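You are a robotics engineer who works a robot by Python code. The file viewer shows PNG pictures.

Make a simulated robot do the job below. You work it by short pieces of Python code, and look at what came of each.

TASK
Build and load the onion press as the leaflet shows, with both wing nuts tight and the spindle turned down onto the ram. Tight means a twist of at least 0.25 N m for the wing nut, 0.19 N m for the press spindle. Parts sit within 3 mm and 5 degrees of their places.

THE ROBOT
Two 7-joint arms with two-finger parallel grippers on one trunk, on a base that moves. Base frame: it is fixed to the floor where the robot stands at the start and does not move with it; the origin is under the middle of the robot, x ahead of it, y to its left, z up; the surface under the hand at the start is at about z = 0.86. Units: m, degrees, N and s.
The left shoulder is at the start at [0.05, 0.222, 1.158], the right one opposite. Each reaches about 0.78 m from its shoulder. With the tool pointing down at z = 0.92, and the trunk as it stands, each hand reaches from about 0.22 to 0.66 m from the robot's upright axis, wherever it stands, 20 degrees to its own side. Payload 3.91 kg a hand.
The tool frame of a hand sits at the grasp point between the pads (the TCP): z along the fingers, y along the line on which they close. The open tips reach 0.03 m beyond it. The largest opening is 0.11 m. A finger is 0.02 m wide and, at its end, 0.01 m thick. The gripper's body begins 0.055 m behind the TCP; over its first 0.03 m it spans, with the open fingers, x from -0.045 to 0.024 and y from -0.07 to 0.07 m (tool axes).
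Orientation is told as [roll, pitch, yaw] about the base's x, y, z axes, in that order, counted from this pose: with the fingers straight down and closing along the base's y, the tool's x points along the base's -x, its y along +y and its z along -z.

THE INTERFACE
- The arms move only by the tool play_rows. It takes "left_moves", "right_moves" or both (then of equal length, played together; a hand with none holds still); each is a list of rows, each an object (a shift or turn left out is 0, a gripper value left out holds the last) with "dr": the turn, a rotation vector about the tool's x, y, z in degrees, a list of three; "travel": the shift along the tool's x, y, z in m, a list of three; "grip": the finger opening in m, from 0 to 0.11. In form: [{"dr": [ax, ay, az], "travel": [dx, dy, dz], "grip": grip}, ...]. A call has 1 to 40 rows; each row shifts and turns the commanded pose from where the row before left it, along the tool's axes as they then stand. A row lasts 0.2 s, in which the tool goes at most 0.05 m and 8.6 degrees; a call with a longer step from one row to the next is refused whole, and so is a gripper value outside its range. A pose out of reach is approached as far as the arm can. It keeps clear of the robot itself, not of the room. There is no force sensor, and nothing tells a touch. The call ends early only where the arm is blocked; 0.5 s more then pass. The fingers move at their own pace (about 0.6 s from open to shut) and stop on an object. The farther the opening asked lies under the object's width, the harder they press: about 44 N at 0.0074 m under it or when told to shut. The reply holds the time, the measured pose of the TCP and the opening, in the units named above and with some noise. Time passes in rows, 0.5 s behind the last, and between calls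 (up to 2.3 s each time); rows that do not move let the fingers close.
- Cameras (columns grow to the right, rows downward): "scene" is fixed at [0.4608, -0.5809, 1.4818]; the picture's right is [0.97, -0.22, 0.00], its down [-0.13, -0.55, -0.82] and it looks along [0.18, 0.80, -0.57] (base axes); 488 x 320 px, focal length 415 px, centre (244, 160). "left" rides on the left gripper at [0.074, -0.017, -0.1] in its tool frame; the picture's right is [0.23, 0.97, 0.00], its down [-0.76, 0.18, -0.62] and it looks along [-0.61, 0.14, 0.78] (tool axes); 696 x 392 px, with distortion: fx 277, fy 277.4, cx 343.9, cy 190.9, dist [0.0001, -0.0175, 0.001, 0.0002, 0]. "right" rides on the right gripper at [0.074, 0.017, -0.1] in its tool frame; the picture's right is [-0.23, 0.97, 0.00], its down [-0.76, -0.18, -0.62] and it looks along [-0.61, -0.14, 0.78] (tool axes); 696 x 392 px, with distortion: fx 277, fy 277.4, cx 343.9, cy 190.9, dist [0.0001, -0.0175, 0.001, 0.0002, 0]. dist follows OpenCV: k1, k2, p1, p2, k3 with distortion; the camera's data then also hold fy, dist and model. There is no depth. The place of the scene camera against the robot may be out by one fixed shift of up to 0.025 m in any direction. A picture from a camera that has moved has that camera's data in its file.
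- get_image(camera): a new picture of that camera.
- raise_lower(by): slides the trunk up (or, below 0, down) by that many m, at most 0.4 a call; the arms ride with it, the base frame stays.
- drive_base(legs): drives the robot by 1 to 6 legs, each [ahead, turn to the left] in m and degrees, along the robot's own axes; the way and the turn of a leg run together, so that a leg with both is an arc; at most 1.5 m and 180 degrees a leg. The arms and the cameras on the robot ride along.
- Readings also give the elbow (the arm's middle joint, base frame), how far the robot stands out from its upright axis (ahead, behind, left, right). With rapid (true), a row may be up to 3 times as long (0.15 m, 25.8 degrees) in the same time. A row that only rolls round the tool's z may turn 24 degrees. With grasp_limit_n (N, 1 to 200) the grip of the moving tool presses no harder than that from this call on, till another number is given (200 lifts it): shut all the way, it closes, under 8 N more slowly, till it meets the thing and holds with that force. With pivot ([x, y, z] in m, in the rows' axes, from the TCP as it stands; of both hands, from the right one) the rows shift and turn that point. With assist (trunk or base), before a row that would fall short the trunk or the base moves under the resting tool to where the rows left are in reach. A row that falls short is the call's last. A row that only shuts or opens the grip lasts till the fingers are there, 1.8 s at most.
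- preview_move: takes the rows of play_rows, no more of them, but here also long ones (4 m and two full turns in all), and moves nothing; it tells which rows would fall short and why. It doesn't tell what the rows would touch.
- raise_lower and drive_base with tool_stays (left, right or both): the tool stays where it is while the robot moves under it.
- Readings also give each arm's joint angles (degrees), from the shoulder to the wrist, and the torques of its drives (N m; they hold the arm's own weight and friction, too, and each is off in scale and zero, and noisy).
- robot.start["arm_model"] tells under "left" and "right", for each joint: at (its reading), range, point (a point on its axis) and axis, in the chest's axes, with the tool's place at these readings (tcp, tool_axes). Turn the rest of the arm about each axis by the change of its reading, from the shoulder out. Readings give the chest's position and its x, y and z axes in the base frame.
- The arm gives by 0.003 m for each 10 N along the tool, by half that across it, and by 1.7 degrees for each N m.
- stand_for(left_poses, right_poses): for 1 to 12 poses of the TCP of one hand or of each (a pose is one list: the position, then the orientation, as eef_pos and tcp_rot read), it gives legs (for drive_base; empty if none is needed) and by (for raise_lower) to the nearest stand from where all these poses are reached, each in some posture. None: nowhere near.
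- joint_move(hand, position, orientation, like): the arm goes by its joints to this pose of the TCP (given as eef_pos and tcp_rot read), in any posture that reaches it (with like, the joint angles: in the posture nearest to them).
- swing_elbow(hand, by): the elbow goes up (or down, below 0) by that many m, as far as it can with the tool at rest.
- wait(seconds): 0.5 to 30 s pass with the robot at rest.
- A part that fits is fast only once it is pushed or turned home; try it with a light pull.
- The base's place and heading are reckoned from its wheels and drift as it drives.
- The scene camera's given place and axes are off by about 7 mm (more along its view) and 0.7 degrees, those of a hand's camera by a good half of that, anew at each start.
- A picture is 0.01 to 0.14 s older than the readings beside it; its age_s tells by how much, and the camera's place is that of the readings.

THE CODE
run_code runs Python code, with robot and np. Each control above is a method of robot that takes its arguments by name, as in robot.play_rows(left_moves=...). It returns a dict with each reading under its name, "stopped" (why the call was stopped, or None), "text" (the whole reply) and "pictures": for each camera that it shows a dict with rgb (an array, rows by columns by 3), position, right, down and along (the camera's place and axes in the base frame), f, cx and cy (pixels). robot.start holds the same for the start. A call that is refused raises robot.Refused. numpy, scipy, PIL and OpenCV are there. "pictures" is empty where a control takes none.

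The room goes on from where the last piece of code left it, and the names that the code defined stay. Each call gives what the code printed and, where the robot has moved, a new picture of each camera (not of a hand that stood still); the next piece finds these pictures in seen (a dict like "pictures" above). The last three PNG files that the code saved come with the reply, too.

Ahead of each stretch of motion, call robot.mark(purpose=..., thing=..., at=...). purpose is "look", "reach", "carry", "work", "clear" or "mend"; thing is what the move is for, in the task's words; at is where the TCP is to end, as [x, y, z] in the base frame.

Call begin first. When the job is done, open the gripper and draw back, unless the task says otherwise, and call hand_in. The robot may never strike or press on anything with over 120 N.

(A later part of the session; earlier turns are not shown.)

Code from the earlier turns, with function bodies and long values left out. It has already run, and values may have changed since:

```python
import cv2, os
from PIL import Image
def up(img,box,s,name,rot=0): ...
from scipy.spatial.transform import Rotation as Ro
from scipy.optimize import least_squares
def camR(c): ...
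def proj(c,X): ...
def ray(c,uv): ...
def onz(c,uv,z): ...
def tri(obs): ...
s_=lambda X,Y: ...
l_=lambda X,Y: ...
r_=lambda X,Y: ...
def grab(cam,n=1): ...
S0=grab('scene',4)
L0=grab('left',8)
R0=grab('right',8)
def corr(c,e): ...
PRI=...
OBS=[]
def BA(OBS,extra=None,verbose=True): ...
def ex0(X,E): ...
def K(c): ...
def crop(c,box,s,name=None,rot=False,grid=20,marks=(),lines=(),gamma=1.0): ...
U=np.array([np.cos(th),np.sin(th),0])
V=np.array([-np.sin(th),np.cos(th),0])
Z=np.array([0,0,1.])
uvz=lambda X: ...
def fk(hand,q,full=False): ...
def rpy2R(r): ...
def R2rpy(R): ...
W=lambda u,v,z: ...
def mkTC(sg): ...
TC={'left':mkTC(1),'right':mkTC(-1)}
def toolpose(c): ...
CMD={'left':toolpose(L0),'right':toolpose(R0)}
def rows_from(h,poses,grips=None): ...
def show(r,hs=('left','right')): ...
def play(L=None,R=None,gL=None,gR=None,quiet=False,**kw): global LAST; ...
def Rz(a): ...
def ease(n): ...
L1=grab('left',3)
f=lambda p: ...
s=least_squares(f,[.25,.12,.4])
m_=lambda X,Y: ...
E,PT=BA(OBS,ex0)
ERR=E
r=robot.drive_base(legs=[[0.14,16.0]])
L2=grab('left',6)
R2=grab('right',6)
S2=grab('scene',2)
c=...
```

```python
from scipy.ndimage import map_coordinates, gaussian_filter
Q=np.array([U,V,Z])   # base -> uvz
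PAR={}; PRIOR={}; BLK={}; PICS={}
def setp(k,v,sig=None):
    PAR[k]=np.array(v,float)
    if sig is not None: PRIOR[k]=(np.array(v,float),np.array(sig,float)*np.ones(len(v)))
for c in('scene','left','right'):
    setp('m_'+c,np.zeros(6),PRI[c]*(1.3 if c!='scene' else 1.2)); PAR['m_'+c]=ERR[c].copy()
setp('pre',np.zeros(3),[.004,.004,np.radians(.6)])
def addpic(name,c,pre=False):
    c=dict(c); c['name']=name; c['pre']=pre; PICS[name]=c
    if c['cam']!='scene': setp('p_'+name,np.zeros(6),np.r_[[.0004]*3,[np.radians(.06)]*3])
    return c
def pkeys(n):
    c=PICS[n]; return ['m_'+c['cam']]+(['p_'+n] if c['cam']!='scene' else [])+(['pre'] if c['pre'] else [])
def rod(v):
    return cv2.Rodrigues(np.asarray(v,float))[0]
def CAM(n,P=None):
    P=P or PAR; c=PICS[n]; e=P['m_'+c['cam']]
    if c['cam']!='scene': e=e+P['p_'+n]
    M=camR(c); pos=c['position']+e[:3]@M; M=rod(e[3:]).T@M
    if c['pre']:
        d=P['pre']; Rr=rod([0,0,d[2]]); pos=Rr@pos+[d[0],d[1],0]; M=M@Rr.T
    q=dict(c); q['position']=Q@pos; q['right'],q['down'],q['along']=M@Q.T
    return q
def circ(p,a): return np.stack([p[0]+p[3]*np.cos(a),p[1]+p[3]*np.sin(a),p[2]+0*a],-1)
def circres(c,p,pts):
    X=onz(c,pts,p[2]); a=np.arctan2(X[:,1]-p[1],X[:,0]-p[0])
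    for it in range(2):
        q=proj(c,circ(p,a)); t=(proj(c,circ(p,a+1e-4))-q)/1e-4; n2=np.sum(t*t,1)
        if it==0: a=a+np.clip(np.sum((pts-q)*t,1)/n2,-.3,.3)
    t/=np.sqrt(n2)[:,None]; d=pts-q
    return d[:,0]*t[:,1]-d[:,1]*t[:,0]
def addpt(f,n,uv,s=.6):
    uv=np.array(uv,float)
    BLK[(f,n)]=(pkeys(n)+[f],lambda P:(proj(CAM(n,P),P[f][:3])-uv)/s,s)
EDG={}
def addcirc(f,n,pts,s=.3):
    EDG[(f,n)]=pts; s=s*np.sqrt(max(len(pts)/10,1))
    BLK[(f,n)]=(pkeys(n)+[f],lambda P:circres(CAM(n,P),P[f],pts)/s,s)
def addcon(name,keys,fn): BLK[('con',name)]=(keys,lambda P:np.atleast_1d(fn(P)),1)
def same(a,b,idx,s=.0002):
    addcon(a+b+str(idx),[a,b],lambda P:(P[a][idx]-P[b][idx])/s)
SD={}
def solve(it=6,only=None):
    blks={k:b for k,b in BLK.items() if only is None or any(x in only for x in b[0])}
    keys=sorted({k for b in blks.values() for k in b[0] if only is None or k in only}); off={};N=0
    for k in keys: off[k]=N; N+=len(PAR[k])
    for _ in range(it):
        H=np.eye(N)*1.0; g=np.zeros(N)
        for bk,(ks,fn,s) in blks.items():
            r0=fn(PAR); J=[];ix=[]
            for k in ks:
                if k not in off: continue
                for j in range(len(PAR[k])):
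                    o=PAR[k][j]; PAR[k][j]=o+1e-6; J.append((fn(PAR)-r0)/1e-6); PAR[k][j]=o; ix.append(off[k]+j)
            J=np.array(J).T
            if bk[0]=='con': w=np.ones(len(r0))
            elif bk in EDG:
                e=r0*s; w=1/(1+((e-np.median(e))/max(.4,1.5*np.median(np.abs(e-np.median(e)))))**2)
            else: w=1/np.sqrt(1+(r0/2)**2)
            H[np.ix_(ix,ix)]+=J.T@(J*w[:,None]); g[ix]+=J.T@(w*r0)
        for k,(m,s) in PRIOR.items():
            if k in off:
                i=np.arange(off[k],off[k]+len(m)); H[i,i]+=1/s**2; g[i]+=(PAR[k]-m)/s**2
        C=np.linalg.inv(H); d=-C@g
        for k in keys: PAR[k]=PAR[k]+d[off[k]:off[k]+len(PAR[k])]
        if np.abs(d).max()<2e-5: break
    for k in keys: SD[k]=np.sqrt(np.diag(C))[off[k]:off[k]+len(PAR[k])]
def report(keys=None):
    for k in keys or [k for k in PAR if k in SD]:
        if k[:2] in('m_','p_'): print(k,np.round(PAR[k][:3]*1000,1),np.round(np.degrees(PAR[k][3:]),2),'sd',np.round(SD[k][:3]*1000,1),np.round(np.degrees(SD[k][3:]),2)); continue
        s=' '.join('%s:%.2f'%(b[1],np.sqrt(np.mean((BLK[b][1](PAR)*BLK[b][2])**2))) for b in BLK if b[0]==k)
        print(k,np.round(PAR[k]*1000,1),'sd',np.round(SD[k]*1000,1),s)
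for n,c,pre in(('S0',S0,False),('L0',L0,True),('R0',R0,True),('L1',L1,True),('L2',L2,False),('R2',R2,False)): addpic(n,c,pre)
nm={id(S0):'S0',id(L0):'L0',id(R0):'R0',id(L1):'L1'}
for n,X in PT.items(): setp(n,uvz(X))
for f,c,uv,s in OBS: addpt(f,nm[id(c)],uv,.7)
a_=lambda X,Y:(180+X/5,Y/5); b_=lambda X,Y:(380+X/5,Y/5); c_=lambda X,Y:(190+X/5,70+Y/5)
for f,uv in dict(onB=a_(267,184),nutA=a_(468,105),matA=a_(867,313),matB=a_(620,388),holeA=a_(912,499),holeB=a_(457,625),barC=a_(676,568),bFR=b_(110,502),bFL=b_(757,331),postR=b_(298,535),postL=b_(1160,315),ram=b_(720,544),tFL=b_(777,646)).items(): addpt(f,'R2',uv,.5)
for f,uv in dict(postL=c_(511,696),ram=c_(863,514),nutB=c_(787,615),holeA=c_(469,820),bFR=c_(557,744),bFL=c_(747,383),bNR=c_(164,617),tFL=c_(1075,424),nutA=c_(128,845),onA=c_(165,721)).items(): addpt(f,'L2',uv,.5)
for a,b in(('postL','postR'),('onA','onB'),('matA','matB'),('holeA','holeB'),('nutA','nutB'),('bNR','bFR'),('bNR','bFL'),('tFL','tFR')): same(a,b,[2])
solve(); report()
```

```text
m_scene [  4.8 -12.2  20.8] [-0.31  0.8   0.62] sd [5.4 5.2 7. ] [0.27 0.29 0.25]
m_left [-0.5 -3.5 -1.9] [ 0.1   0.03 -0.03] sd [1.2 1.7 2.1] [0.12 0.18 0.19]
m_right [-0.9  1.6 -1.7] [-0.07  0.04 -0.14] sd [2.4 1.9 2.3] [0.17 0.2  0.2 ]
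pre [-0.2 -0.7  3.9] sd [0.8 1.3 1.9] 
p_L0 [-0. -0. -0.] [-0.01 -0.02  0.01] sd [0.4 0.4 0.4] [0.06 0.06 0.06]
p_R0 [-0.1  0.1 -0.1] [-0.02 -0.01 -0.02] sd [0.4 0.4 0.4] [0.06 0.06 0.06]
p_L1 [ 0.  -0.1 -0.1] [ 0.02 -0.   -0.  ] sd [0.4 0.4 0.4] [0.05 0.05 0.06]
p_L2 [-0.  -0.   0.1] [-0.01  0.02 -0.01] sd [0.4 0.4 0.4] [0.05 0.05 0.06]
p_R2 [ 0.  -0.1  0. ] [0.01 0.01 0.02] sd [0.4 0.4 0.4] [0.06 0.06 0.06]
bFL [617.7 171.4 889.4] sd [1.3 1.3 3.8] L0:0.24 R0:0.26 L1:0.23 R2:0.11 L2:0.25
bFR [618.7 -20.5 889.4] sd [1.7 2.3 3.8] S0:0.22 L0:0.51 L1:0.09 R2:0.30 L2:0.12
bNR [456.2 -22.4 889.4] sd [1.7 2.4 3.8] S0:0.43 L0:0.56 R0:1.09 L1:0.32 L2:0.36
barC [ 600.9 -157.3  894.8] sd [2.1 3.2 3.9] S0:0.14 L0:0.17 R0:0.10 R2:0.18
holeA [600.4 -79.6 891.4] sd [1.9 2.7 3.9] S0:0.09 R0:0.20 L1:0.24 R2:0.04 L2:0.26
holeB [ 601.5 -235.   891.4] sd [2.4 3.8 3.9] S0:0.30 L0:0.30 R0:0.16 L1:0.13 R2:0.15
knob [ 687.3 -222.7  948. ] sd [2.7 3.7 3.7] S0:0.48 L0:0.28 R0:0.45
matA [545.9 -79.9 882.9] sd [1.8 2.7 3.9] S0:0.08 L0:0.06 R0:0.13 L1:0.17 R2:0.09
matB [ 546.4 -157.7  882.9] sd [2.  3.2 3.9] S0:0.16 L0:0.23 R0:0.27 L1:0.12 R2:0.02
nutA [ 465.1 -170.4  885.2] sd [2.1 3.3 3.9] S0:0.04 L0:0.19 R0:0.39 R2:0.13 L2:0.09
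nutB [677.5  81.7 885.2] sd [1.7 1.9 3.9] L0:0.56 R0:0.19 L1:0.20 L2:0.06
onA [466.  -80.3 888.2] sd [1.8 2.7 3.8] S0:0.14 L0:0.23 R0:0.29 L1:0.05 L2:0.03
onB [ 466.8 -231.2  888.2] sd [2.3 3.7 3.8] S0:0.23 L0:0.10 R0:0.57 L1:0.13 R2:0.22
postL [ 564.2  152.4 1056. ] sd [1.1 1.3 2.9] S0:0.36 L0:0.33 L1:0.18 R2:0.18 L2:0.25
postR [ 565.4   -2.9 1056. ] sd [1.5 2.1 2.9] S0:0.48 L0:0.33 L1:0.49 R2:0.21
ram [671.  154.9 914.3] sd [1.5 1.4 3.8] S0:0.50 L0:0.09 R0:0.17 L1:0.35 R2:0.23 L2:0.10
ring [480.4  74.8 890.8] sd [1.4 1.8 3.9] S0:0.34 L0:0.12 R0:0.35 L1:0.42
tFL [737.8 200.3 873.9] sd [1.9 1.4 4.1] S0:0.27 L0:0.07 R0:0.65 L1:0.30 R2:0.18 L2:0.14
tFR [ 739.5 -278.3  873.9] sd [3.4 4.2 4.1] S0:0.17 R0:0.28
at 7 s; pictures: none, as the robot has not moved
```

```python
def findedge(n,p,arcs=None,w=2.0,N=None,pol=0,ch=None,minq=.25,mask=None):
    c=CAM(n); img=PICS[n].setdefault('_f',gaussian_filter(PICS[n]['rgb'].astype(np.float32),(.5,.5,0)))
    a=np.linspace(0,2*np.pi,60,endpoint=False); q=proj(c,circ(p,a)); L=np.sum(np.linalg.norm(np.diff(q,axis=0),axis=1))
    N=N or int(np.clip(L/2,16,90)); a=np.linspace(0,2*np.pi,N,endpoint=False)
    if arcs is not None:   # angles relative to the direction from the centre to the camera, degrees
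        a0=np.arctan2(c['position'][1]-p[1],c['position'][0]-p[0]); d=np.degrees((a-a0+np.pi)%(2*np.pi)-np.pi)
        keep=np.zeros(N,bool)
        for lo,hi in arcs: keep|=((d-lo)%360)<=(hi-lo)
        a=a[keep]
    q=proj(c,circ(p,a)); t=proj(c,circ(p,a+1e-3))-q; t/=np.linalg.norm(t,axis=1)[:,None]; nn=np.c_[t[:,1],-t[:,0]]
    if np.mean(np.sum(nn*(q-proj(c,np.array(p[:3]))),1))<0: nn=-nn
    s=np.arange(-w-.5,w+.51,.125); out=[];st=[]
    for qi,ni,ti in zip(q,nn,t):
        if not(3<qi[0]<img.shape[1]-3 and 3<qi[1]<img.shape[0]-3): continue
        if mask is not None and not mask(qi): continue
        pr=0
        for k in(-1,0,1):
            xy=qi+k*ti+s[:,None]*ni
            pr=pr+np.stack([map_coordinates(img[...,j],[xy[:,1],xy[:,0]],order=1) for j in range(3)],1)/3
        g=pr[8:]-pr[:-8]; ss=s[4:-4]
        m=np.linalg.norm(g,axis=1) if not pol else pol*(g@(np.ones(3)/1.73 if ch is None else np.array(ch)))
        m=gaussian_filter(m,2,mode='nearest'); i=np.argmax(m)
        if i in(0,len(m)-1) or m[i]<5: continue
        out.append(qi+ss[i]*ni); st.append(m[i])
    if not out: return np.zeros((0,2))
    out=np.array(out); st=np.array(st); return out[st>minq*np.median(st)]
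def overlay(n,box,s,name,fs=(),pts=(),gamma=1,extra=(),rot=False):
    c=CAM(n); a=np.linspace(0,2*np.pi,48,endpoint=False)
    return crop(PICS[n],box,s,name,lines=[proj(c,circ(PAR[f] if isinstance(f,str) else f,a)) for f in fs]+[proj(c,e) for e in extra],marks=[proj(c,PAR[f][:3] if isinstance(f,str) else f) for f in pts],gamma=gamma,rot=rot)
def clicks(f,n,pts): addcirc(f,n,np.array(pts,float),.8)
b5=lambda X,Y:(100+X/5-.5,90+Y/5-.5)
setp('bask',[.68,.022,.932,.031]); setp('pan',[.68,-.11,.9,.046]); setp('cup',[.541,-.232,.917,.019]); setp('cupb',[.541,-.232,.877,.019])
setp('ped',[.565,.075,.93,.036]); setp('pedb',[.565,.075,.889,.036]); setp('ramd',[.671,.155,.88,.027])
clicks('bask','R2',[b_(*p) for p in[(163,700),(200,628),(300,594),(385,665),(350,750),(250,793),(185,770)]])
clicks('bask','L2',[c_(*p) for p in[(618,808),(700,753),(791,808),(705,871)]])
clicks('bask','L1',[m_(*p) for p in[(657,810),(770,729),(847,785),(735,875)]])
clicks('bask','S0',[b5(*p) for p in[(621,360),(692,319),(763,355),(692,398)]])
clicks('pan','R2',[a_(*p) for p in[(733,755),(790,650),(885,625),(990,665),(1020,790),(880,878),(780,843)]])
clicks('pan','L1',[m_(*p) for p in[(538,975),(620,897),(768,960),(640,1051)]])
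clicks('pan','S0',[b5(*p) for p in[(737,565),(850,489),(976,568),(860,648)]])
clicks('cup','R2',[a_(*p) for p in[(288,468),(345,405),(438,490),(375,552)]])
clicks('cup','L0',[l_(*p) for p in[(1205,425),(1240,400),(1322,490),(1290,515)]])
clicks('cup','S0',[b5(*p) for p in[(648,858),(707,812),(766,858),(707,902)]])
clicks('cupb','R2',[a_(*p) for p in[(335,420),(385,369),(458,440),(410,492)]])
clicks('cupb','S0',[b5(*p) for p in[(655,935),(707,977),(760,935)]])
clicks('pedb','R2',[b_(*p) for p in[(279,260),(330,140),(455,69),(530,95),(310,350)]])
clicks('pedb','L2',[c_(*p) for p in[(402,515),(500,448),(612,545)]])
clicks('pedb','S0',[b5(*p) for p in[(345,445),(380,479),(440,491)]])
clicks('ped','R2',[b_(*p) for p in[(343,290),(400,165),(505,120),(613,215)]])
clicks('ped','L1',[m_(*p) for p in[(388,600),(430,535),(500,511)]])
clicks('ramd','R2',[b_(*p) for p in[(573,525),(705,410),(768,480),(635,592)]])
clicks('ramd','L2',[c_(*p) for p in[(779,460),(860,393),(940,462)]])
clicks('ramd','L1',[m_(*p) for p in[(773,385),(885,283),(958,355),(845,459)]])
same('cup','cupb',[0,1,3]); same('ped','pedb',[0,1,3]); same('pedb','bNR',[2])
solve(); report(['bask','pan','cup','cupb','ped','pedb','ramd'])
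# handle of the tray, socket corners, spout
def T2(*o): return tri([(CAM(n),uv) for n,uv in o])
print('handle near top',T2(('R2',a_(230,432)),('S0',b5(718,985)),('R0',r_(1465,356))),'far',T2(('R2',a_(402,763)),('S0',b5(993,848)),('R0',r_(1353,183))))
print('socket outer',T2(('R2',b_(378,207)),('R0',r_(636,641)),('L0',l_(541,481))),T2(('R2',b_(584,150)),('R0',r_(487,704)),('L0',l_(401,489))),T2(('R2',b_(390,392)),('R0',r_(618,533)),('L0',l_(502,362))))
z=PAR['pan'][2]; print('spout',onz(CAM('R2'),[a_(1099,688),a_(1105,728),a_(1018,703),a_(1025,745)],z))
print('lugs',onz(CAM('R2'),[a_(*p) for p in[(852,643),(956,668),(980,763),(903,824),(805,802),(775,715)]],z-.015))
```

```text
bask [674.1  14.6 936.9  33.8] sd [1.8 2.1 3.6 0.5] R2:0.41 L2:0.15 L1:0.26 S0:0.57
pan [ 682.9 -111.4  903.3   50.7] sd [2.3 3.  4.  0.7] R2:0.54 L1:0.58 S0:0.24
cup [ 541.9 -231.6  919.3   20.6] sd [2.2 3.7 3.7 0.4] R2:0.61 L0:0.76 S0:0.30
cupb [ 541.9 -231.6  877.4   20.4] sd [2.2 3.7 4.2 0.4] R2:0.90 S0:0.67
ped [566.5  74.4 940.9  37.4] sd [1.4 1.8 3.9 0.6] R2:2.80 L1:0.55
pedb [566.5  74.4 889.2  37.5] sd [1.4 1.8 3.8 0.6] R2:2.22 L2:1.20 S0:1.02
ramd [671.4 154.8 881.8  29.8] sd [1.6 1.5 4.1 0.5] R2:0.30 L2:0.15 L1:0.26
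handle near top [ 0.5237 -0.2701  0.9018] far [ 0.6381 -0.2708  0.9051]
socket outer [0.5434 0.0504 0.9376] [0.5434 0.098  0.9385] [0.5871 0.0511 0.9397]
spout [[ 0.6751 -0.0339  0.9033]
 [ 0.6907 -0.0342  0.9033]
 [ 0.6734 -0.0609  0.9033]
 [ 0.6899 -0.0616  0.9033]]
lugs [[ 0.6444 -0.1107  0.8883]
 [ 0.6629 -0.0788  0.8883]
 [ 0.7019 -0.0783  0.8883]
 [ 0.7199 -0.111   0.8883]
 [ 0.7009 -0.1434  0.8883]
 [ 0.6637 -0.1437  0.8883]]
at 7 s; pictures: none, as the robot has not moved
```

```python
def CAMT(h,P=None):
    P=P or PAR; t,M=TC[h]; e=P['m_'+h]; q=dict(L0 if h=='left' else R0); q['position']=t+e[:3]@M; q['right'],q['down'],q['along']=rod(e[3:]).T@M
    return q
def fingerpts(o):
    t=np.linspace(0,1,12)[:,None]; out=[]
    for sg in(-1,1):
        c=np.array([[.01,sg*o/2,-.02],[.01,sg*o/2,.03],[-.01,sg*o/2,.03],[-.01,sg*o/2,-.02]])
        out+=[c[i]+(c[i+1]-c[i])*t for i in range(3)]+[c[1]+t*[0,sg*.01,0]]
    return np.concatenate(out)
ims=[]
for h,c,bs in(('right',R2,[(190,140,280,230),(440,95,530,185)]),('left',L2,[(175,105,265,195),(420,150,510,240)])):
    ims.append(np.hstack([crop(c,b,7,None,grid=10,lines=[proj(CAMT(h),fingerpts(.11))],gamma=.55) for b in bs]))
Image.fromarray(np.vstack(ims)).save('a.png')
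crop(S0,(0,0,150,170),7,'b.png',gamma=.6)
```

```text
at 7 s; pictures: a.png, b.png
```

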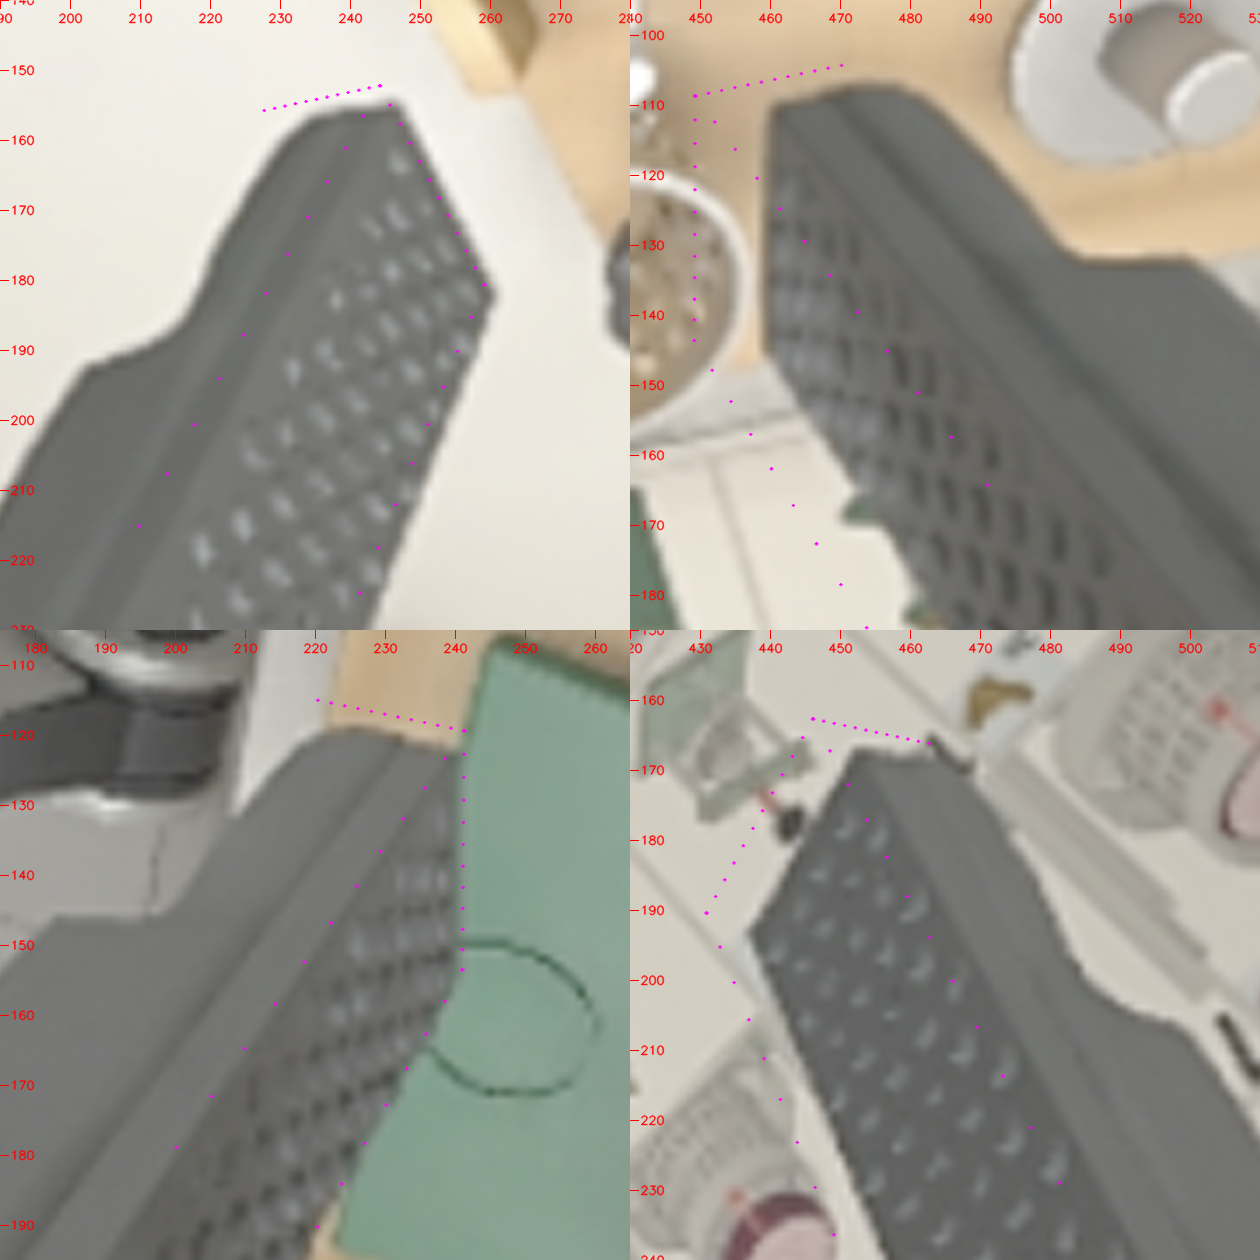

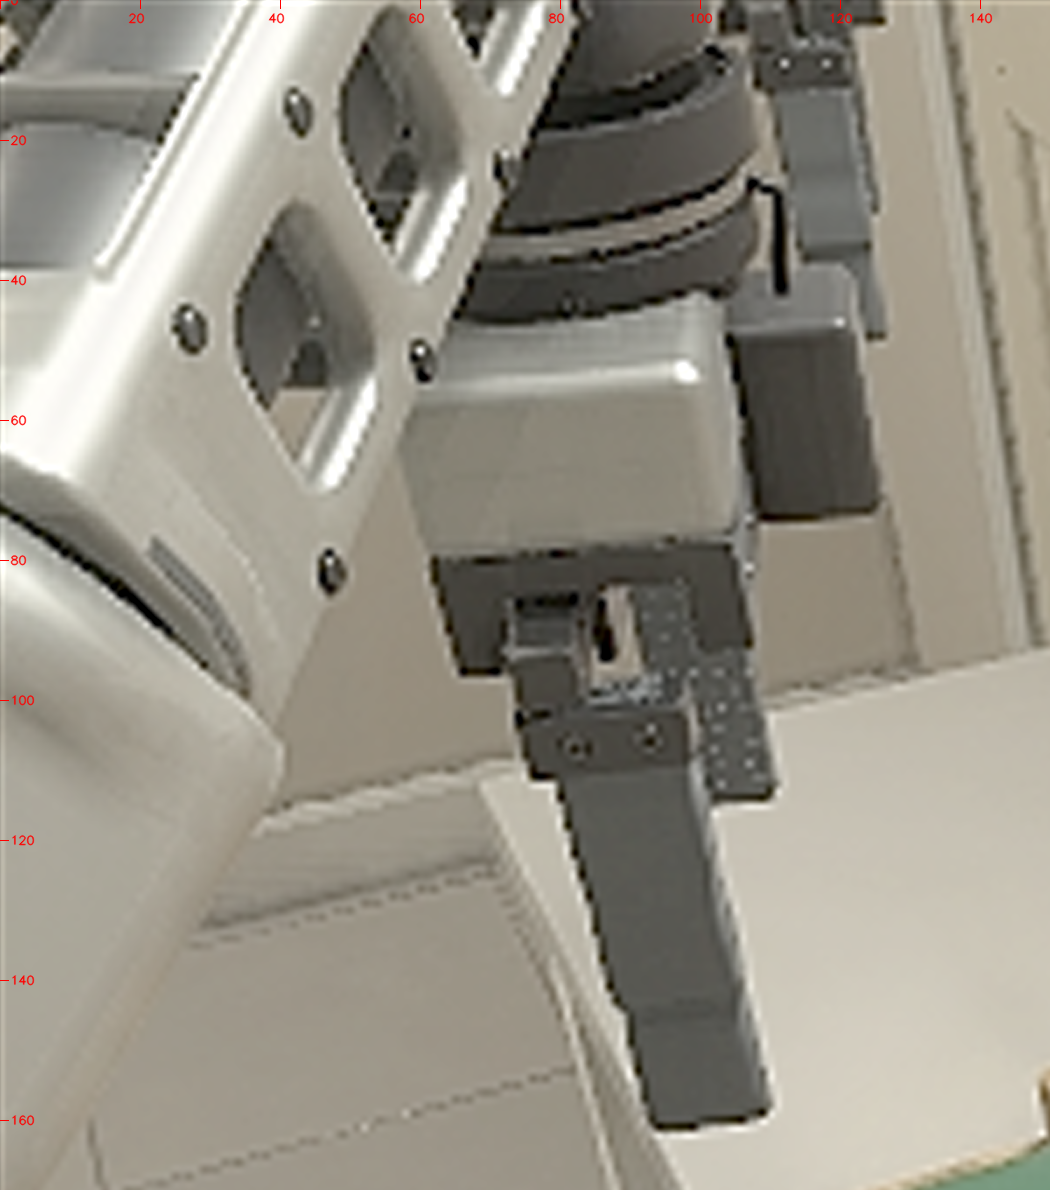

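```python
BLK.pop(('con','pedpedb[0, 1, 3]')); same('ped','pedb',[0,1])
setp('fing',[.01,0,.03],[.0007,.001,.002])
def addfing(h,o,sx,sy,uv,s=.4):
    uv=np.array(uv,float)
    BLK[('fing','%s%.0f%+d%+d'%(h[0],o*1000,sx,sy))]=(['m_'+h,'fing'],lambda P:(proj(CAMT(h,P),[sx*P['fing'][0],sy*(o/2+P['fing'][1]),P['fing'][2]])-uv)/s,s)
for a in[('right',.11,1,-1,(246.8,154.2)),('right',.11,-1,-1,(260.8,182)),('right',.11,1,1,(459.8,109.8)),('right',.11,-1,1,(459,145)),('left',.11,1,-1,(240.3,122)),('left',.11,1,1,(451.7,166.5)),('left',.11,-1,1,(436.7,193))]: addfing(*a)
solve(); report(['m_left','m_right','fing','cup','cupb','ring','ped','pedb','tFL'])
CMD['left']=toolpose(L2); CMD['right']=toolpose(R2)
def ORI(yaw,pitch=0,roll=0): return Q.T@rpy2R([roll,pitch,yaw])   # yaw relative to the press
def yawof(R): return R2rpy(Q@R)[2]
def path(h,vias,R1=None,v=.04,w=7.5,rnd=.04,rot=(0,1),start=None,nmin=2,tail=None):
    """vias in uvz; rounded corners, eased ends; R1 reached over the share rot of the way"""
    p0,R0_=start or CMD[h]; P_=[p0]+[W(*x) for x in vias]; R1=R0_ if R1 is None else R1
    pts=[P_[0]]
    for i in range(1,len(P_)-1):
        a,b,c=P_[i-1],P_[i],P_[i+1]; la,lc=np.linalg.norm(b-a),np.linalg.norm(c-b)
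        r_i=rnd[i-1] if np.ndim(rnd) else rnd
        s0=b+(a-b)/la*min(r_i,la*(1 if i==1 else .5)); s1=b+(c-b)/lc*min(r_i,lc*(1 if i==len(P_)-2 else .5))
        pts+=[(1-t)**2*s0+2*t*(1-t)*b+t*t*s1 for t in np.linspace(0,1,15)]
    pts=np.array(pts+[P_[-1]]); d=np.r_[0,np.cumsum(np.linalg.norm(np.diff(pts,axis=0),axis=1)+1e-12)]
    rv=Ro.from_matrix(R1@R0_.T).as_rotvec()
    for n in range(nmin,200):
        ra=max(1.,min(n/3,3.5)); k=np.arange(n)+.5; sp=np.minimum(1,np.minimum(k/ra,(n-k)/(tail or ra))); s=np.cumsum(sp)/sp.sum()
        f=np.clip((s-rot[0])/(rot[1]-rot[0]),0,1)
        if np.max(np.diff(np.r_[0,s]))*d[-1]<=v and np.max(np.diff(np.r_[0,f]))*np.degrees(np.linalg.norm(rv))<=w: break
    return [(np.array([np.interp(x*d[-1],d,pts[:,j]) for j in range(3)]),rod(rv*g)@R0_) for x,g in zip(s,f)]
def prev(h,ps):
    t=robot.preview_move(**{h+'_moves':rows_from(h,ps)})['text']; print('preview',len(ps),t); return t.startswith('every row')
def mark(purpose,thing,p): robot.mark(purpose=purpose,thing=thing,at=[float(x) for x in W(*p)])
NP=[0]
def snap(h,n=5,name=None):
    NP[0]+=1; name=name or h[0].upper()+'_%d'%NP[0]; c=addpic(name,grab(h,n))
    if h!='scene':
        p,R=toolpose(c); print(name,'tool uvz',np.round(uvz(p)*1000,1),'rpy',np.round(R2rpy(Q@R),2),'minus cmd',np.round(uvz(p-CMD[h][0])*1000,1),np.round(np.degrees(Ro.from_matrix(Q@R@CMD[h][1].T@Q.T).as_rotvec()),2))
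    return name
cu=PAR['cup']; tgt=(cu[0],cu[1],1.0)
ps=path('right',[(cu[0],cu[1],1.07),tgt],ORI(-50),rnd=.07,rot=(0,.85))
if prev('right',ps):
    mark('reach','cup',(cu[0],cu[1],.93))
    play(R=ps,gR=[.06]*len(ps)); n3=snap('right')
```

```text
m_left [-2.3 -4.5 -0.6] [ 0.13  0.15 -0.06] sd [0.3 1.  1.6] [0.11 0.11 0.08]
m_right [-3.8  1.1 -0.5] [-0.1   0.01 -0.3 ] sd [0.4 1.  1.6] [0.14 0.15 0.08]
fing [ 9.7  1.2 29. ] sd [0.1 0.5 1.5] r110+1-1:0.20 r110-1-1:0.19 r110+1+1:0.16 r110-1+1:0.46 l110+1-1:0.11 l110+1+1:0.08 l110-1+1:0.30
cup [ 542.3 -236.2  914.7   20.8] sd [1.1 1.5 2.4 0.3] R2:0.63 L0:0.79 S0:0.21
cupb [ 542.3 -236.2  872.8   20.6] sd [1.1 1.5 3.  0.4] R2:0.89 S0:0.64
ring [479.7  72.1 886. ] sd [1.  1.  2.4] S0:0.25 L0:0.08 R0:0.39 L1:0.33
ped [564.4  72.4 929.6  33.7] sd [1.  0.9 2.5 0.6] R2:0.48 L1:0.39
pedb [564.4  72.4 884.9  39.4] sd [1.  0.9 2.2 0.5] R2:0.68 L2:0.39 S0:1.34
tFL [738.8 198.9 868.9] sd [1.4 0.9 2.6] S0:0.31 L0:0.09 R0:0.54 L1:0.32 R2:0.17 L2:0.11
preview 11 every row is in reach
t 9.8 stopped None chest [0.1157, 0.0144, 1.1576]
  right uvz [ 0.5414 -0.236   0.9997] cmd [ 0.5423 -0.2362  1.    ] rot [0.1, 0.0, -34.1] cmd [  0.   0. -34.] open 0.06 
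    q [104.9, 47.1, -103.3, 105.0, -80.9, 85.2, -76.2] tau [9.13, -0.52, 6.25, -0.9, -0.25, -0.05, 0.05]
R_1 tool uvz [ 540.6 -236.1 1000.5] rpy [  0.11   0.   -50.06] minus cmd [-1.7  0.1  0.5] [ 0.07 -0.08 -0.06]
at 10 s; pictures: scene, right
```

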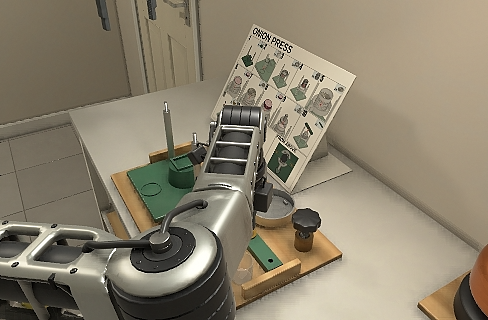

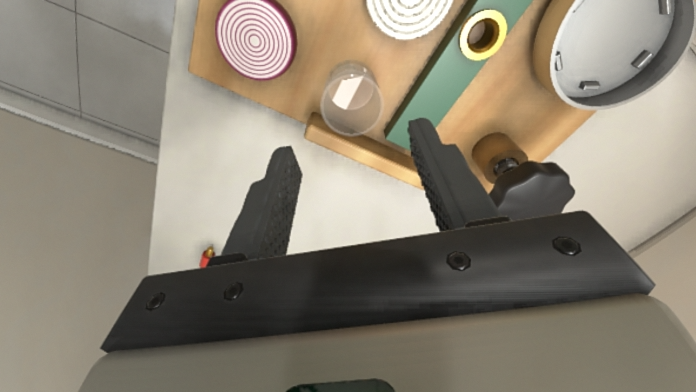

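```python
overlay(n3,(200,0,450,200),5,'a.png',['cup','cupb'],['onB','barC'])
overlay(n3,(440,0,696,220),5,'b.png',['pan'],['barC','knob'])
```

```text
at 10 s; pictures: a.png, b.png
```

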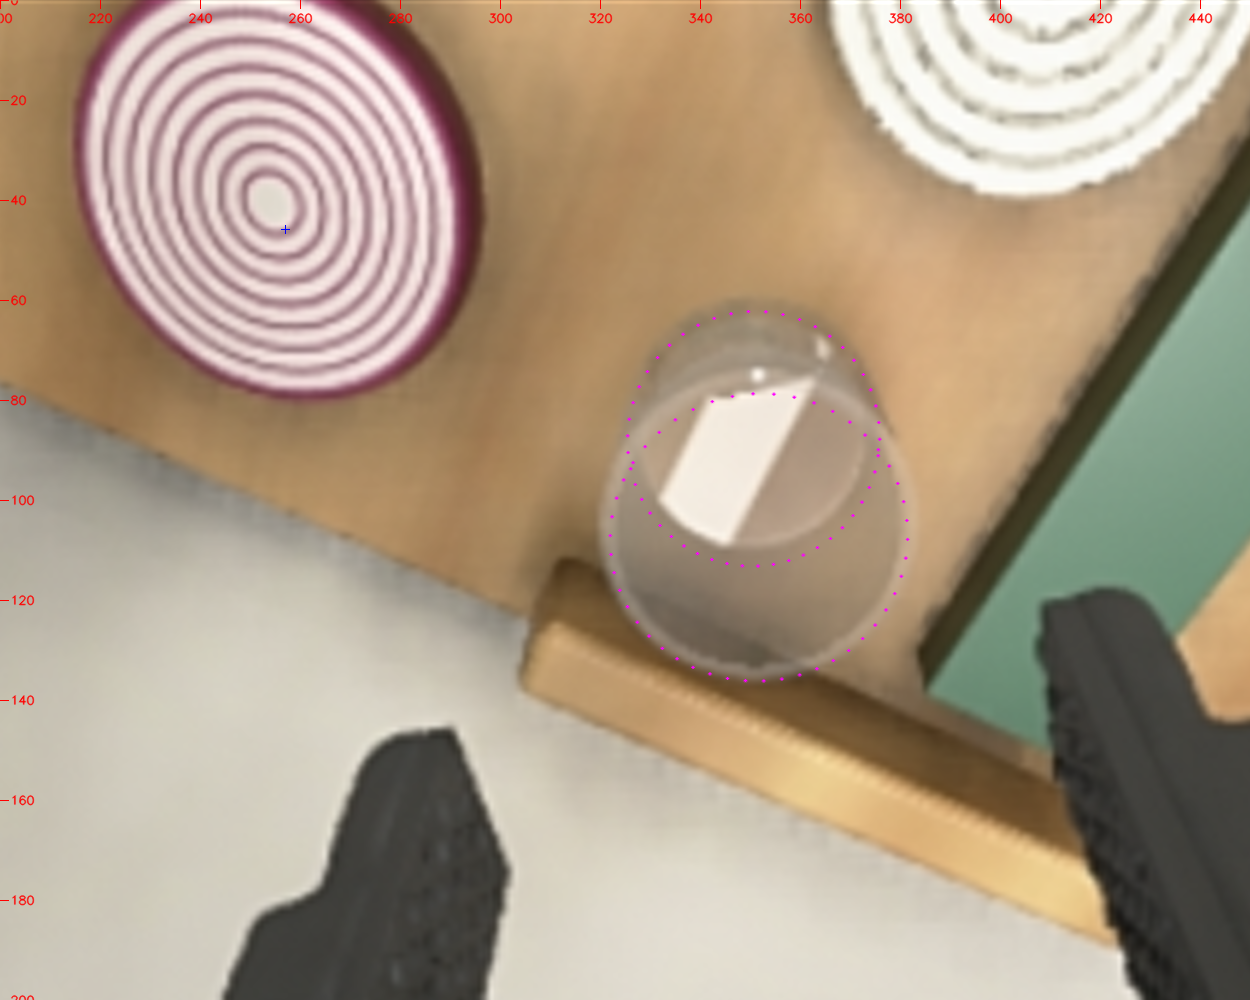

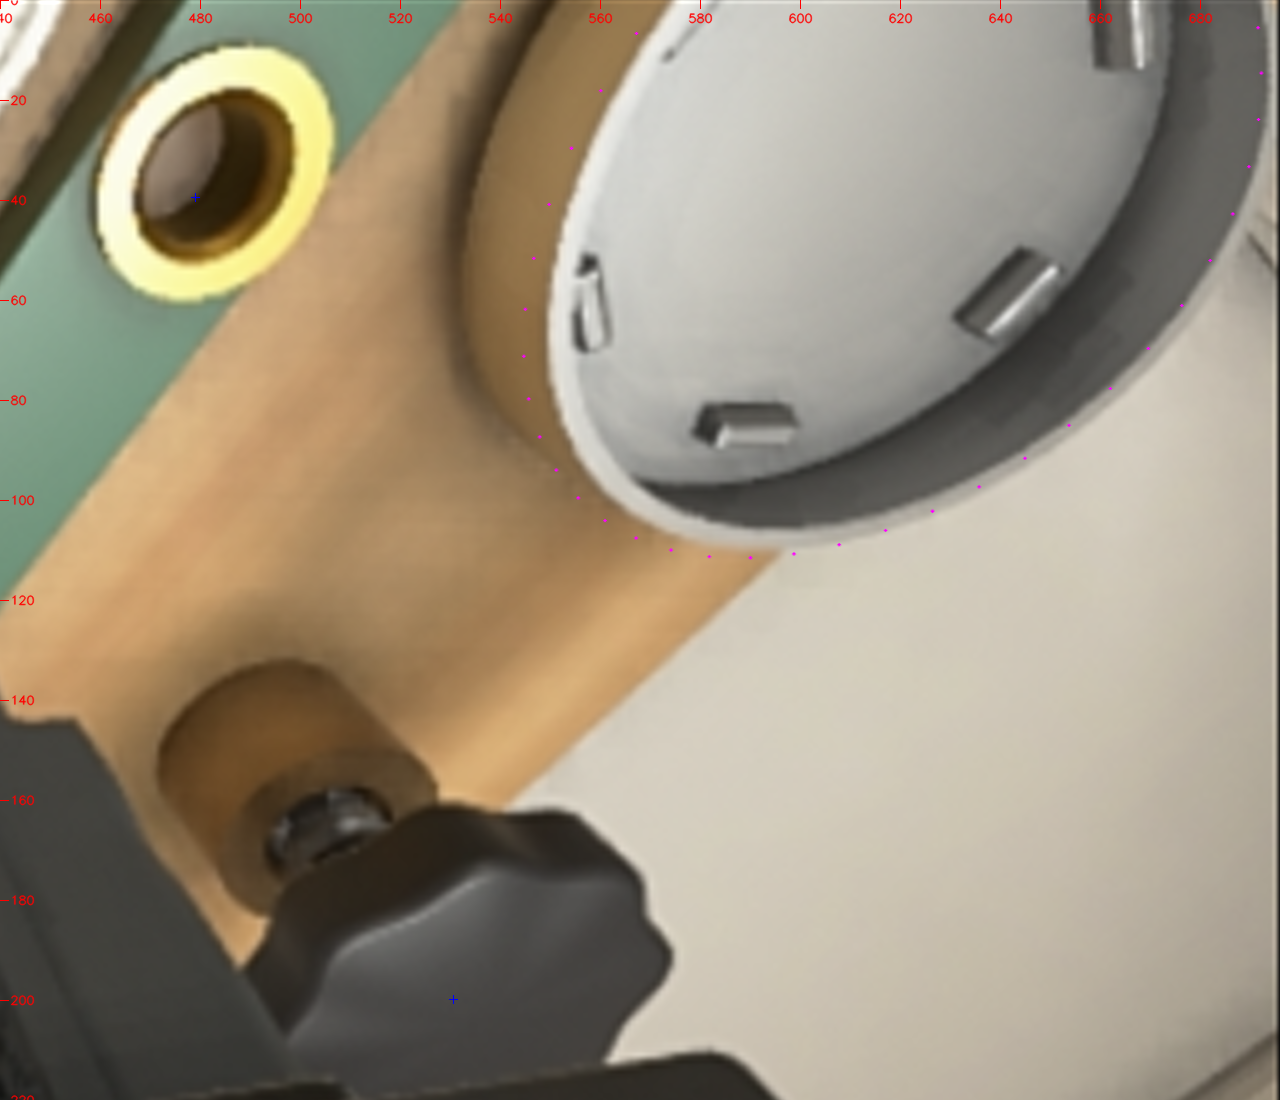

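```python
a_=lambda X,Y:(200+X/5,Y/5); b_=lambda X,Y:(440+X/5,Y/5)
addpt('onB',n3,a_(272,202),.4); addpt('barC',n3,b_(215,174),.4)
clicks('cup',n3,[a_(*p) for p in[(598,525),(640,415),(760,364),(870,410),(917,520),(870,635),(755,678),(640,630)]])
clicks('pan',n3,[b_(*p) for p in[(548,330),(580,150),(668,5),(620,490),(790,548),(1000,490),(1200,310)]])
for a in[('right',.06,1,-1,a_(453,726)),('right',.06,-1,-1,a_(511,870)),('right',.06,1,1,a_(1041,604)),]: addfing(*a)
solve(); report(['m_left','m_right','m_scene','pre','fing','p_'+n3,'p_R2','cup','cupb','pan','onB','barC','ring','ped','pedb','tFL'])
```

```text
m_left [-1.8 -4.6  0. ] [ 0.03 -0.02 -0.07] sd [0.3 1.  1.3] [0.1  0.09 0.08]
m_right [-4.5  1.3  0.4] [-0.02  0.22 -0.23] sd [0.3 1.  1.3] [0.11 0.11 0.07]
m_scene [  4.8 -10.9  20.9] [-0.39  0.8   0.52] sd [3.7 4.2 3. ] [0.26 0.24 0.2 ]
pre [-0.4 -1.1  4.1] sd [0.7 1.1 1.8] 
fing [ 9.6  0.8 28.7] sd [0.1 0.2 1.5] r110+1-1:0.18 r110-1-1:0.20 r110+1+1:0.15 r110-1+1:0.59 l110+1-1:0.10 l110+1+1:0.11 l110-1+1:0.24 r60+1-1:0.06 r60-1-1:0.26 r60+1+1:0.12
p_R_1 [ 0.2 -0.1  0.4] [-0.01  0.01 -0.02] sd [0.4 0.4 0.4] [0.06 0.06 0.06]
p_R2 [ 0.2 -0.3 -0.3] [0.05 0.02 0.05] sd [0.4 0.4 0.4] [0.05 0.05 0.05]
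cup [ 540.7 -233.1  919.    21.3] sd [0.6 0.8 2.1 0.2] R2:0.38 L0:0.53 S0:0.56 R_1:0.55
cupb [ 540.7 -233.1  877.5   21.1] sd [0.6 0.8 2.7 0.3] R2:1.42 S0:1.01
pan [ 681.5 -112.8  903.8   50.7] sd [1.2 0.7 2.1 0.4] R2:0.79 L1:0.56 S0:0.50 R_1:1.12
onB [ 465.8 -233.   887.1] sd [0.6 0.7 1.9] S0:0.26 L0:0.23 R0:0.32 L1:0.09 R2:0.72 R_1:0.17
barC [ 600.3 -158.8  894. ] sd [0.8 0.6 2.1] S0:0.10 L0:0.20 R0:0.17 R2:0.35 R_1:0.11
ring [479.6  72.8 888.9] sd [0.8 0.8 2.1] S0:0.34 L0:0.08 R0:0.46 L1:0.28
ped [563.6  72.9 931.8  33.6] sd [0.8 0.7 2.3 0.6] R2:0.48 L1:0.41
pedb [563.6  72.9 888.1  39.2] sd [0.8 0.7 1.9 0.5] R2:0.62 L2:0.33 S0:1.42
tFL [736.5 198.7 872.6] sd [1.1 0.8 2.2] S0:0.27 L0:0.25 R0:0.64 L1:0.38 R2:0.16 L2:0.12
at 10 s; pictures: none, as the robot has not moved
```

```python
def rebias(h,d_mm,rot_deg=(0,0,0)):
    p,R=CMD[h]; CMD[h]=(p+W(*(np.array(d_mm)/1000)),rod(np.radians(Q.T@np.array(rot_deg,float)))@R)
def hold(h,n=1): return [CMD[h]]*n
def go(h,ps,g=None,**kw):
    if g is not None and np.ndim(g)==0: g=[g]*len(ps)
    return play(**({'L':ps,'gL':g} if h=='left' else {'R':ps,'gR':g}),**kw)
rebias('right',(-1.0,0.1,0.1))
cu=PAR['cup']; tg=(cu[0],cu[1],.935)
ps=path('right',[tg],v=.025)
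mark('reach','cup',tg)
go('right',ps+[ps[-1]],[.055]*len(ps)+[0.0],grasp_limit_n=15)
n4=snap('right')
```

```text
t 12.4 stopped None chest [0.1157, 0.0144, 1.1576]
  right uvz [ 0.5405 -0.2321  0.9351] cmd [ 0.5407 -0.2331  0.935 ] rot [0.0, 0.0, -34.0] cmd [  0.   0. -34.] open 0.0413 
    q [97.6, 45.9, -106.1, 104.8, -87.5, 78.5, -74.7] tau [10.48, -0.79, 6.3, -0.66, -0.05, 0.0, -0.02]
R_2 tool uvz [ 541.1 -231.8  935.2] rpy [ -0.2   -0.03 -50.03] minus cmd [0.4 1.4 0.2] [-0.15  0.13 -0.03]
at 12 s; pictures: scene, right
```

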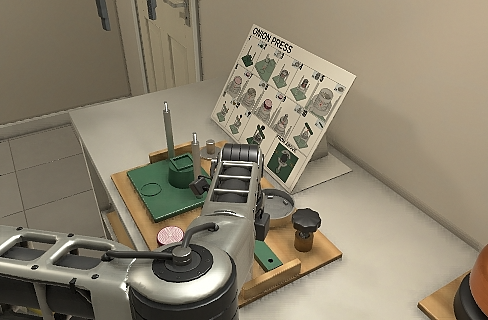

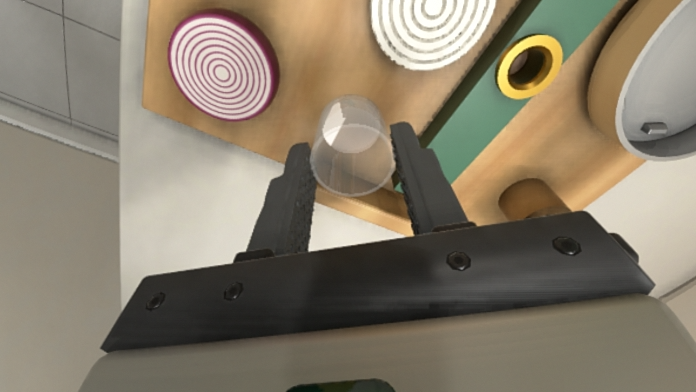

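```python
overlay(n4,(270,70,450,220),6,'a.png',['cup','cupb'],[])
overlay(n4,(150,0,600,140),3,'b.png',[],['onB','barC','matB'])
```

```text
at 12 s; pictures: a.png, b.png
```

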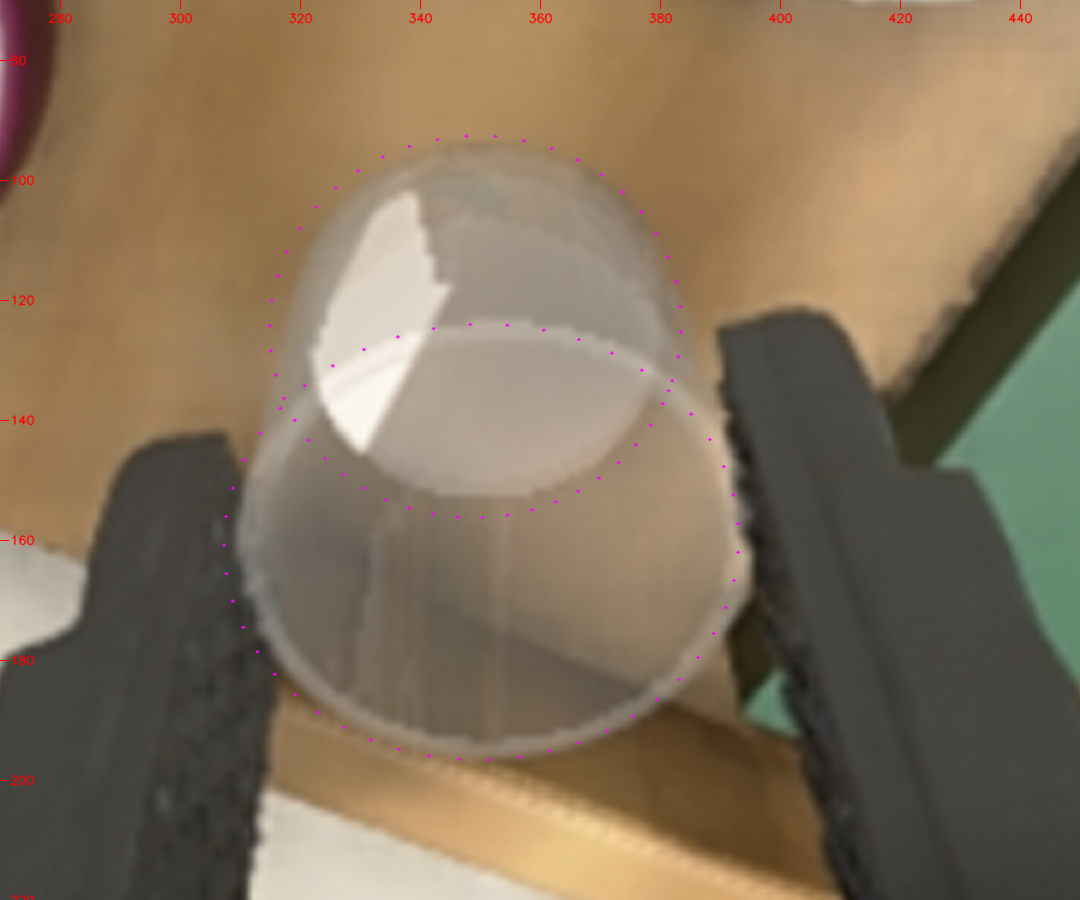

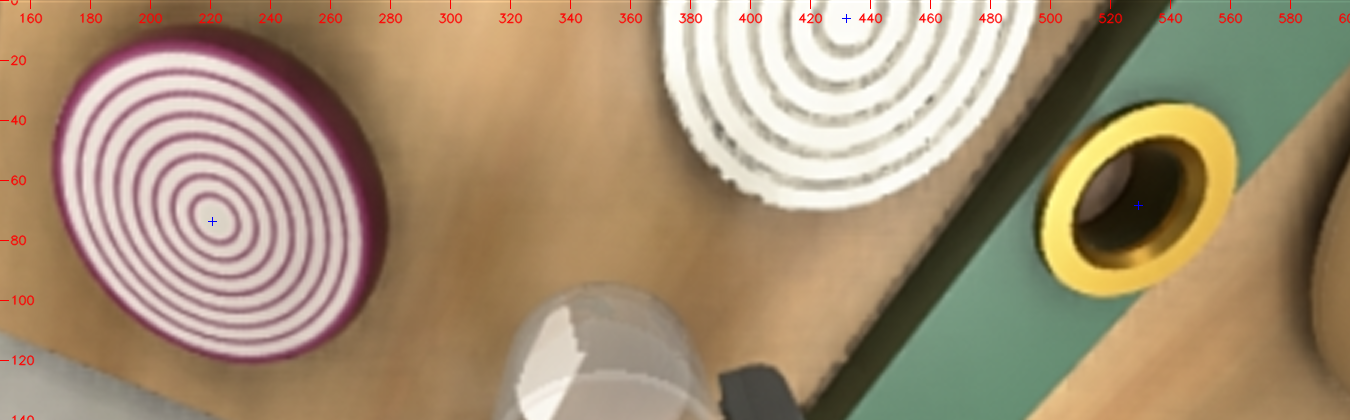

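```python
a_=lambda X,Y:(270+X/6,70+Y/6); b_=lambda X,Y:(150+X/3,Y/3)
addpt('onB',n4,b_(215,219),.4); addpt('matB',n4,b_(846,18),.5)
for a in[('right',.0413,1,-1,a_(224,433)),('right',.0413,1,1,a_(718,328))]: addfing(*a)
setp('bush',list(PAR['barC'])+[.0155]); same('bush','barC',[0,1,2],.0003)
setp('cmB',list(PAR['matB'])+[.0295]); same('cmB','matB',[0,1,2],.0003)
setp('cmA',list(PAR['matA'])+[.0295]); same('cmA','matA',[0,1,2],.0003); same('cmA','cmB',[3])
setp('coB',list(PAR['onB'])+[.0285]); same('coB','onB',[0,1,2],.0003)
def auto(f,n,**k):
    e=findedge(n,PAR[f],**k)
    if len(e)>5: addcirc(f,n,e)
    return len(e)
for it in range(2):
    for n in(n3,n4,'R2'):
        auto('bush',n,w=2.5,pol=-1); auto('cmB',n,w=3,pol=-1); 
    for n in('R2','R0','L0','L1'): auto('cmA',n,w=2,pol=-1)
    for n in('R0','L0','L1'): auto('cmB',n,w=2,pol=-1)
    for n in(n3,n4): auto('coB',n,w=2.5,arcs=[(130,230)])
    solve()
report(['m_left','m_right','fing','p_'+n3,'p_'+n4,'p_R2','cup','pan','onB','coB','cmA','cmB','bush','ring','tFL'])
def fitheld(n,pts,p0,fix=()):
    h=PICS[n]['cam']; c=CAMT(h); p0=np.array(p0,float); fr=[i for i in range(4) if i not in fix]
    def f(x):
        p=p0.copy(); p[fr]=x; return circres(c,p,np.array(pts,float))
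    s=least_squares(f,p0[fr],x_scale=.001,loss='soft_l1',f_scale=.4); p=p0.copy(); p[fr]=s.x
    print('held',np.round(p*1000,2),'rms',np.sqrt(np.mean(s.fun**2)).round(2)); return p
rim=[a_(*p) for p in[(238,540),(275,410),(370,345),(500,318),(620,345),(715,425),(753,560),(700,680),(600,740),(490,758),(360,730),(275,655)]]
hc=fitheld(n4,rim,[0,0,.016,.0213]); hc=fitheld(n4,rim,[0,0,.016,.0213],fix=[2])
```

```text
m_left [-1.9 -4.4  0.1] [ 0.13  0.02 -0.07] sd [0.3 1.  1.3] [0.08 0.08 0.07]
m_right [-4.6  1.3  0.4] [ 0.    0.28 -0.23] sd [0.3 1.  1.3] [0.09 0.09 0.07]
fing [ 9.6  0.8 28.8] sd [0.1 0.2 1.5] r110+1-1:0.23 r110-1-1:0.18 r110+1+1:0.22 r110-1+1:0.61 l110+1-1:0.09 l110+1+1:0.09 l110-1+1:0.21 r60+1-1:0.10 r60-1-1:0.29 r60+1+1:0.03 r41+1-1:0.30 r41+1+1:0.16
p_R_1 [ 0.2 -0.3  0.7] [-0.    0.01 -0.03] sd [0.3 0.3 0.3] [0.06 0.05 0.05]
p_R_2 [-0.2  0.3 -0.2] [-0.01 -0.    0.01] sd [0.3 0.3 0.3] [0.06 0.06 0.05]
p_R2 [ 0.3 -0.2 -0.3] [0.05 0.03 0.06] sd [0.4 0.3 0.3] [0.05 0.05 0.05]
cup [ 540.8 -233.1  918.4   21.4] sd [0.5 0.6 1.9 0.2] R2:0.49 L0:0.53 S0:0.55 R_1:0.50
pan [ 682.  -112.4  902.9   50.9] sd [1.1 0.7 2.  0.4] R2:0.81 L1:0.60 S0:0.42 R_1:1.13
onB [ 465.8 -232.9  886.6] sd [0.4 0.6 1.8] S0:0.28 L0:0.36 R0:0.16 L1:0.38 R2:0.74 R_1:0.18 R_2:0.06
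coB [ 465.7 -232.9  886.7   26.9] sd [0.5 0.6 1.8 0.4] R_1:0.16
cmA [545.3 -81.6 881.   29.3] sd [0.4 0.4 1.7 0.1] R2:0.18 R0:0.19 L0:0.19 L1:0.31
cmB [ 545.7 -159.3  881.    29.2] sd [0.4 0.4 1.7 0.1] R_1:0.25 R_2:0.40 R2:0.15 R0:0.16 L0:0.16 L1:0.27
bush [ 600.6 -159.   893.6   15. ] sd [0.5 0.4 1.7 0.1] R_1:0.16 R_2:0.14 R2:0.25
ring [479.8  73.1 888.5] sd [0.7 0.7 2. ] S0:0.35 L0:0.14 R0:0.39 L1:0.35
tFL [736.6 199.4 872.5] sd [1.  0.7 2. ] S0:0.24 L0:0.33 R0:0.72 L1:0.37 R2:0.20 L2:0.13
held [-4.53 -0.59 22.13 22.61] rms 0.63
held [-0.62  0.07 16.   21.48] rms 0.63
at 12 s; pictures: none, as the robot has not moved
```

```python
def boxpts(x,y,z,d=.005):
    g=[np.linspace(a,b,max(2,int(np.ceil((b-a)/d))+1)) for a,b in(x,y,z)]
    G=np.stack(np.meshgrid(*g,indexing='ij'),-1); m=np.zeros(G.shape[:3],bool); m[[0,-1]]=1; m[:,[0,-1]]=1; m[:,:,[0,-1]]=1
    return G[m]
def handpts(h,o):
    sg=1 if h=='right' else -1; out={}
    out['finger']=np.concatenate([boxpts((-.01,.01),sorted((s*o/2,s*(o/2+t))),z) for s in(-1,1) for t,z in((.011,(.005,.03)),(.018,(-.055,.005)))])
    out['body']=boxpts((-.045,.024),(-.07,.07),(-.14,-.055))
    out['cam']=boxpts((.024,.1),(sg*.017-.025,sg*.017+.025),(-.135,-.085))
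    return out
OBST={'postL':(.5645,.1505,1.056,.008),'postR':(.565,-.0045,1.056,.008),'ped':(.564,.073,.937,.038),'knob':(.685,-.224,.95,.03),'bask':(.673,.013,.937,.034),'ram':(.670,.153,.914,.011)}
def clear(h,ps,o,skip=()):
    hp=handpts(h,o); best={}
    seq=[CMD[h]]+list(ps); ful=[]
    for (a,A),(b,B) in zip(seq[:-1],seq[1:]): ful+=[(a+(b-a)*t,B) for t in(.33,.67,1)]
    for p,R in ful:
        for part,X in hp.items():
            Y=(X@R.T+p)@Q.T
            for k,(u,v,z,r) in OBST.items():
                if k in skip: continue
                dr=np.hypot(Y[:,0]-u,Y[:,1]-v)-r; dz=Y[:,2]-z
                d=np.where((dr>0)&(dz>0),np.hypot(dr,dz),np.maximum(dr,dz)).min()
                if d<best.get(k,(9,))[0]: best[k]=(d,part)
    print('clear',{k:(round(d*1000),p) for k,(d,p) in best.items() if d<.04}); return min(d for d,p in best.values())
rg=PAR['ring']; cu=PAR['cup']
tg=(rg[0],rg[1],.963)
ps=path('right',[(cu[0],cu[1],.995),(.455,-.06,1.0),(.465,.06,1.0),tg],rnd=[.04,.08,.035])
if clear('right',ps,.042)>.008 and prev('right',ps):
    mark('carry','cup',(rg[0],rg[1],.95)); go('right',ps); n5=snap('right')
    overlay(n5,(270,50,450,220),6,'a.png',[list(rg)+[.022]],[])
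```

```text
clear {'postL': (37, 'body'), 'postR': (14, 'body'), 'ped': (17, 'finger')}
preview 14 every row is in reach
t 15.5 stopped None chest [0.1157, 0.0145, 1.1578]
  right uvz [0.4822 0.0741 0.9617] cmd [0.4798 0.0731 0.963 ] rot [-0.1, 0.0, -34.0] cmd [  0.   0. -34.] open 0.0413 
    q [98.5, -5.3, -99.8, 85.9, -80.5, 80.2, -42.9] tau [10.27, 1.15, 6.06, -0.82, -0.21, -0.15, -0.07]
R_3 tool uvz [481.4  73.7 962.8] rpy [ -0.2   -0.01 -49.91] minus cmd [ 1.6  0.6 -0.2] [-0.14  0.15  0.09]
at 16 s; pictures: scene, right, a.png
```

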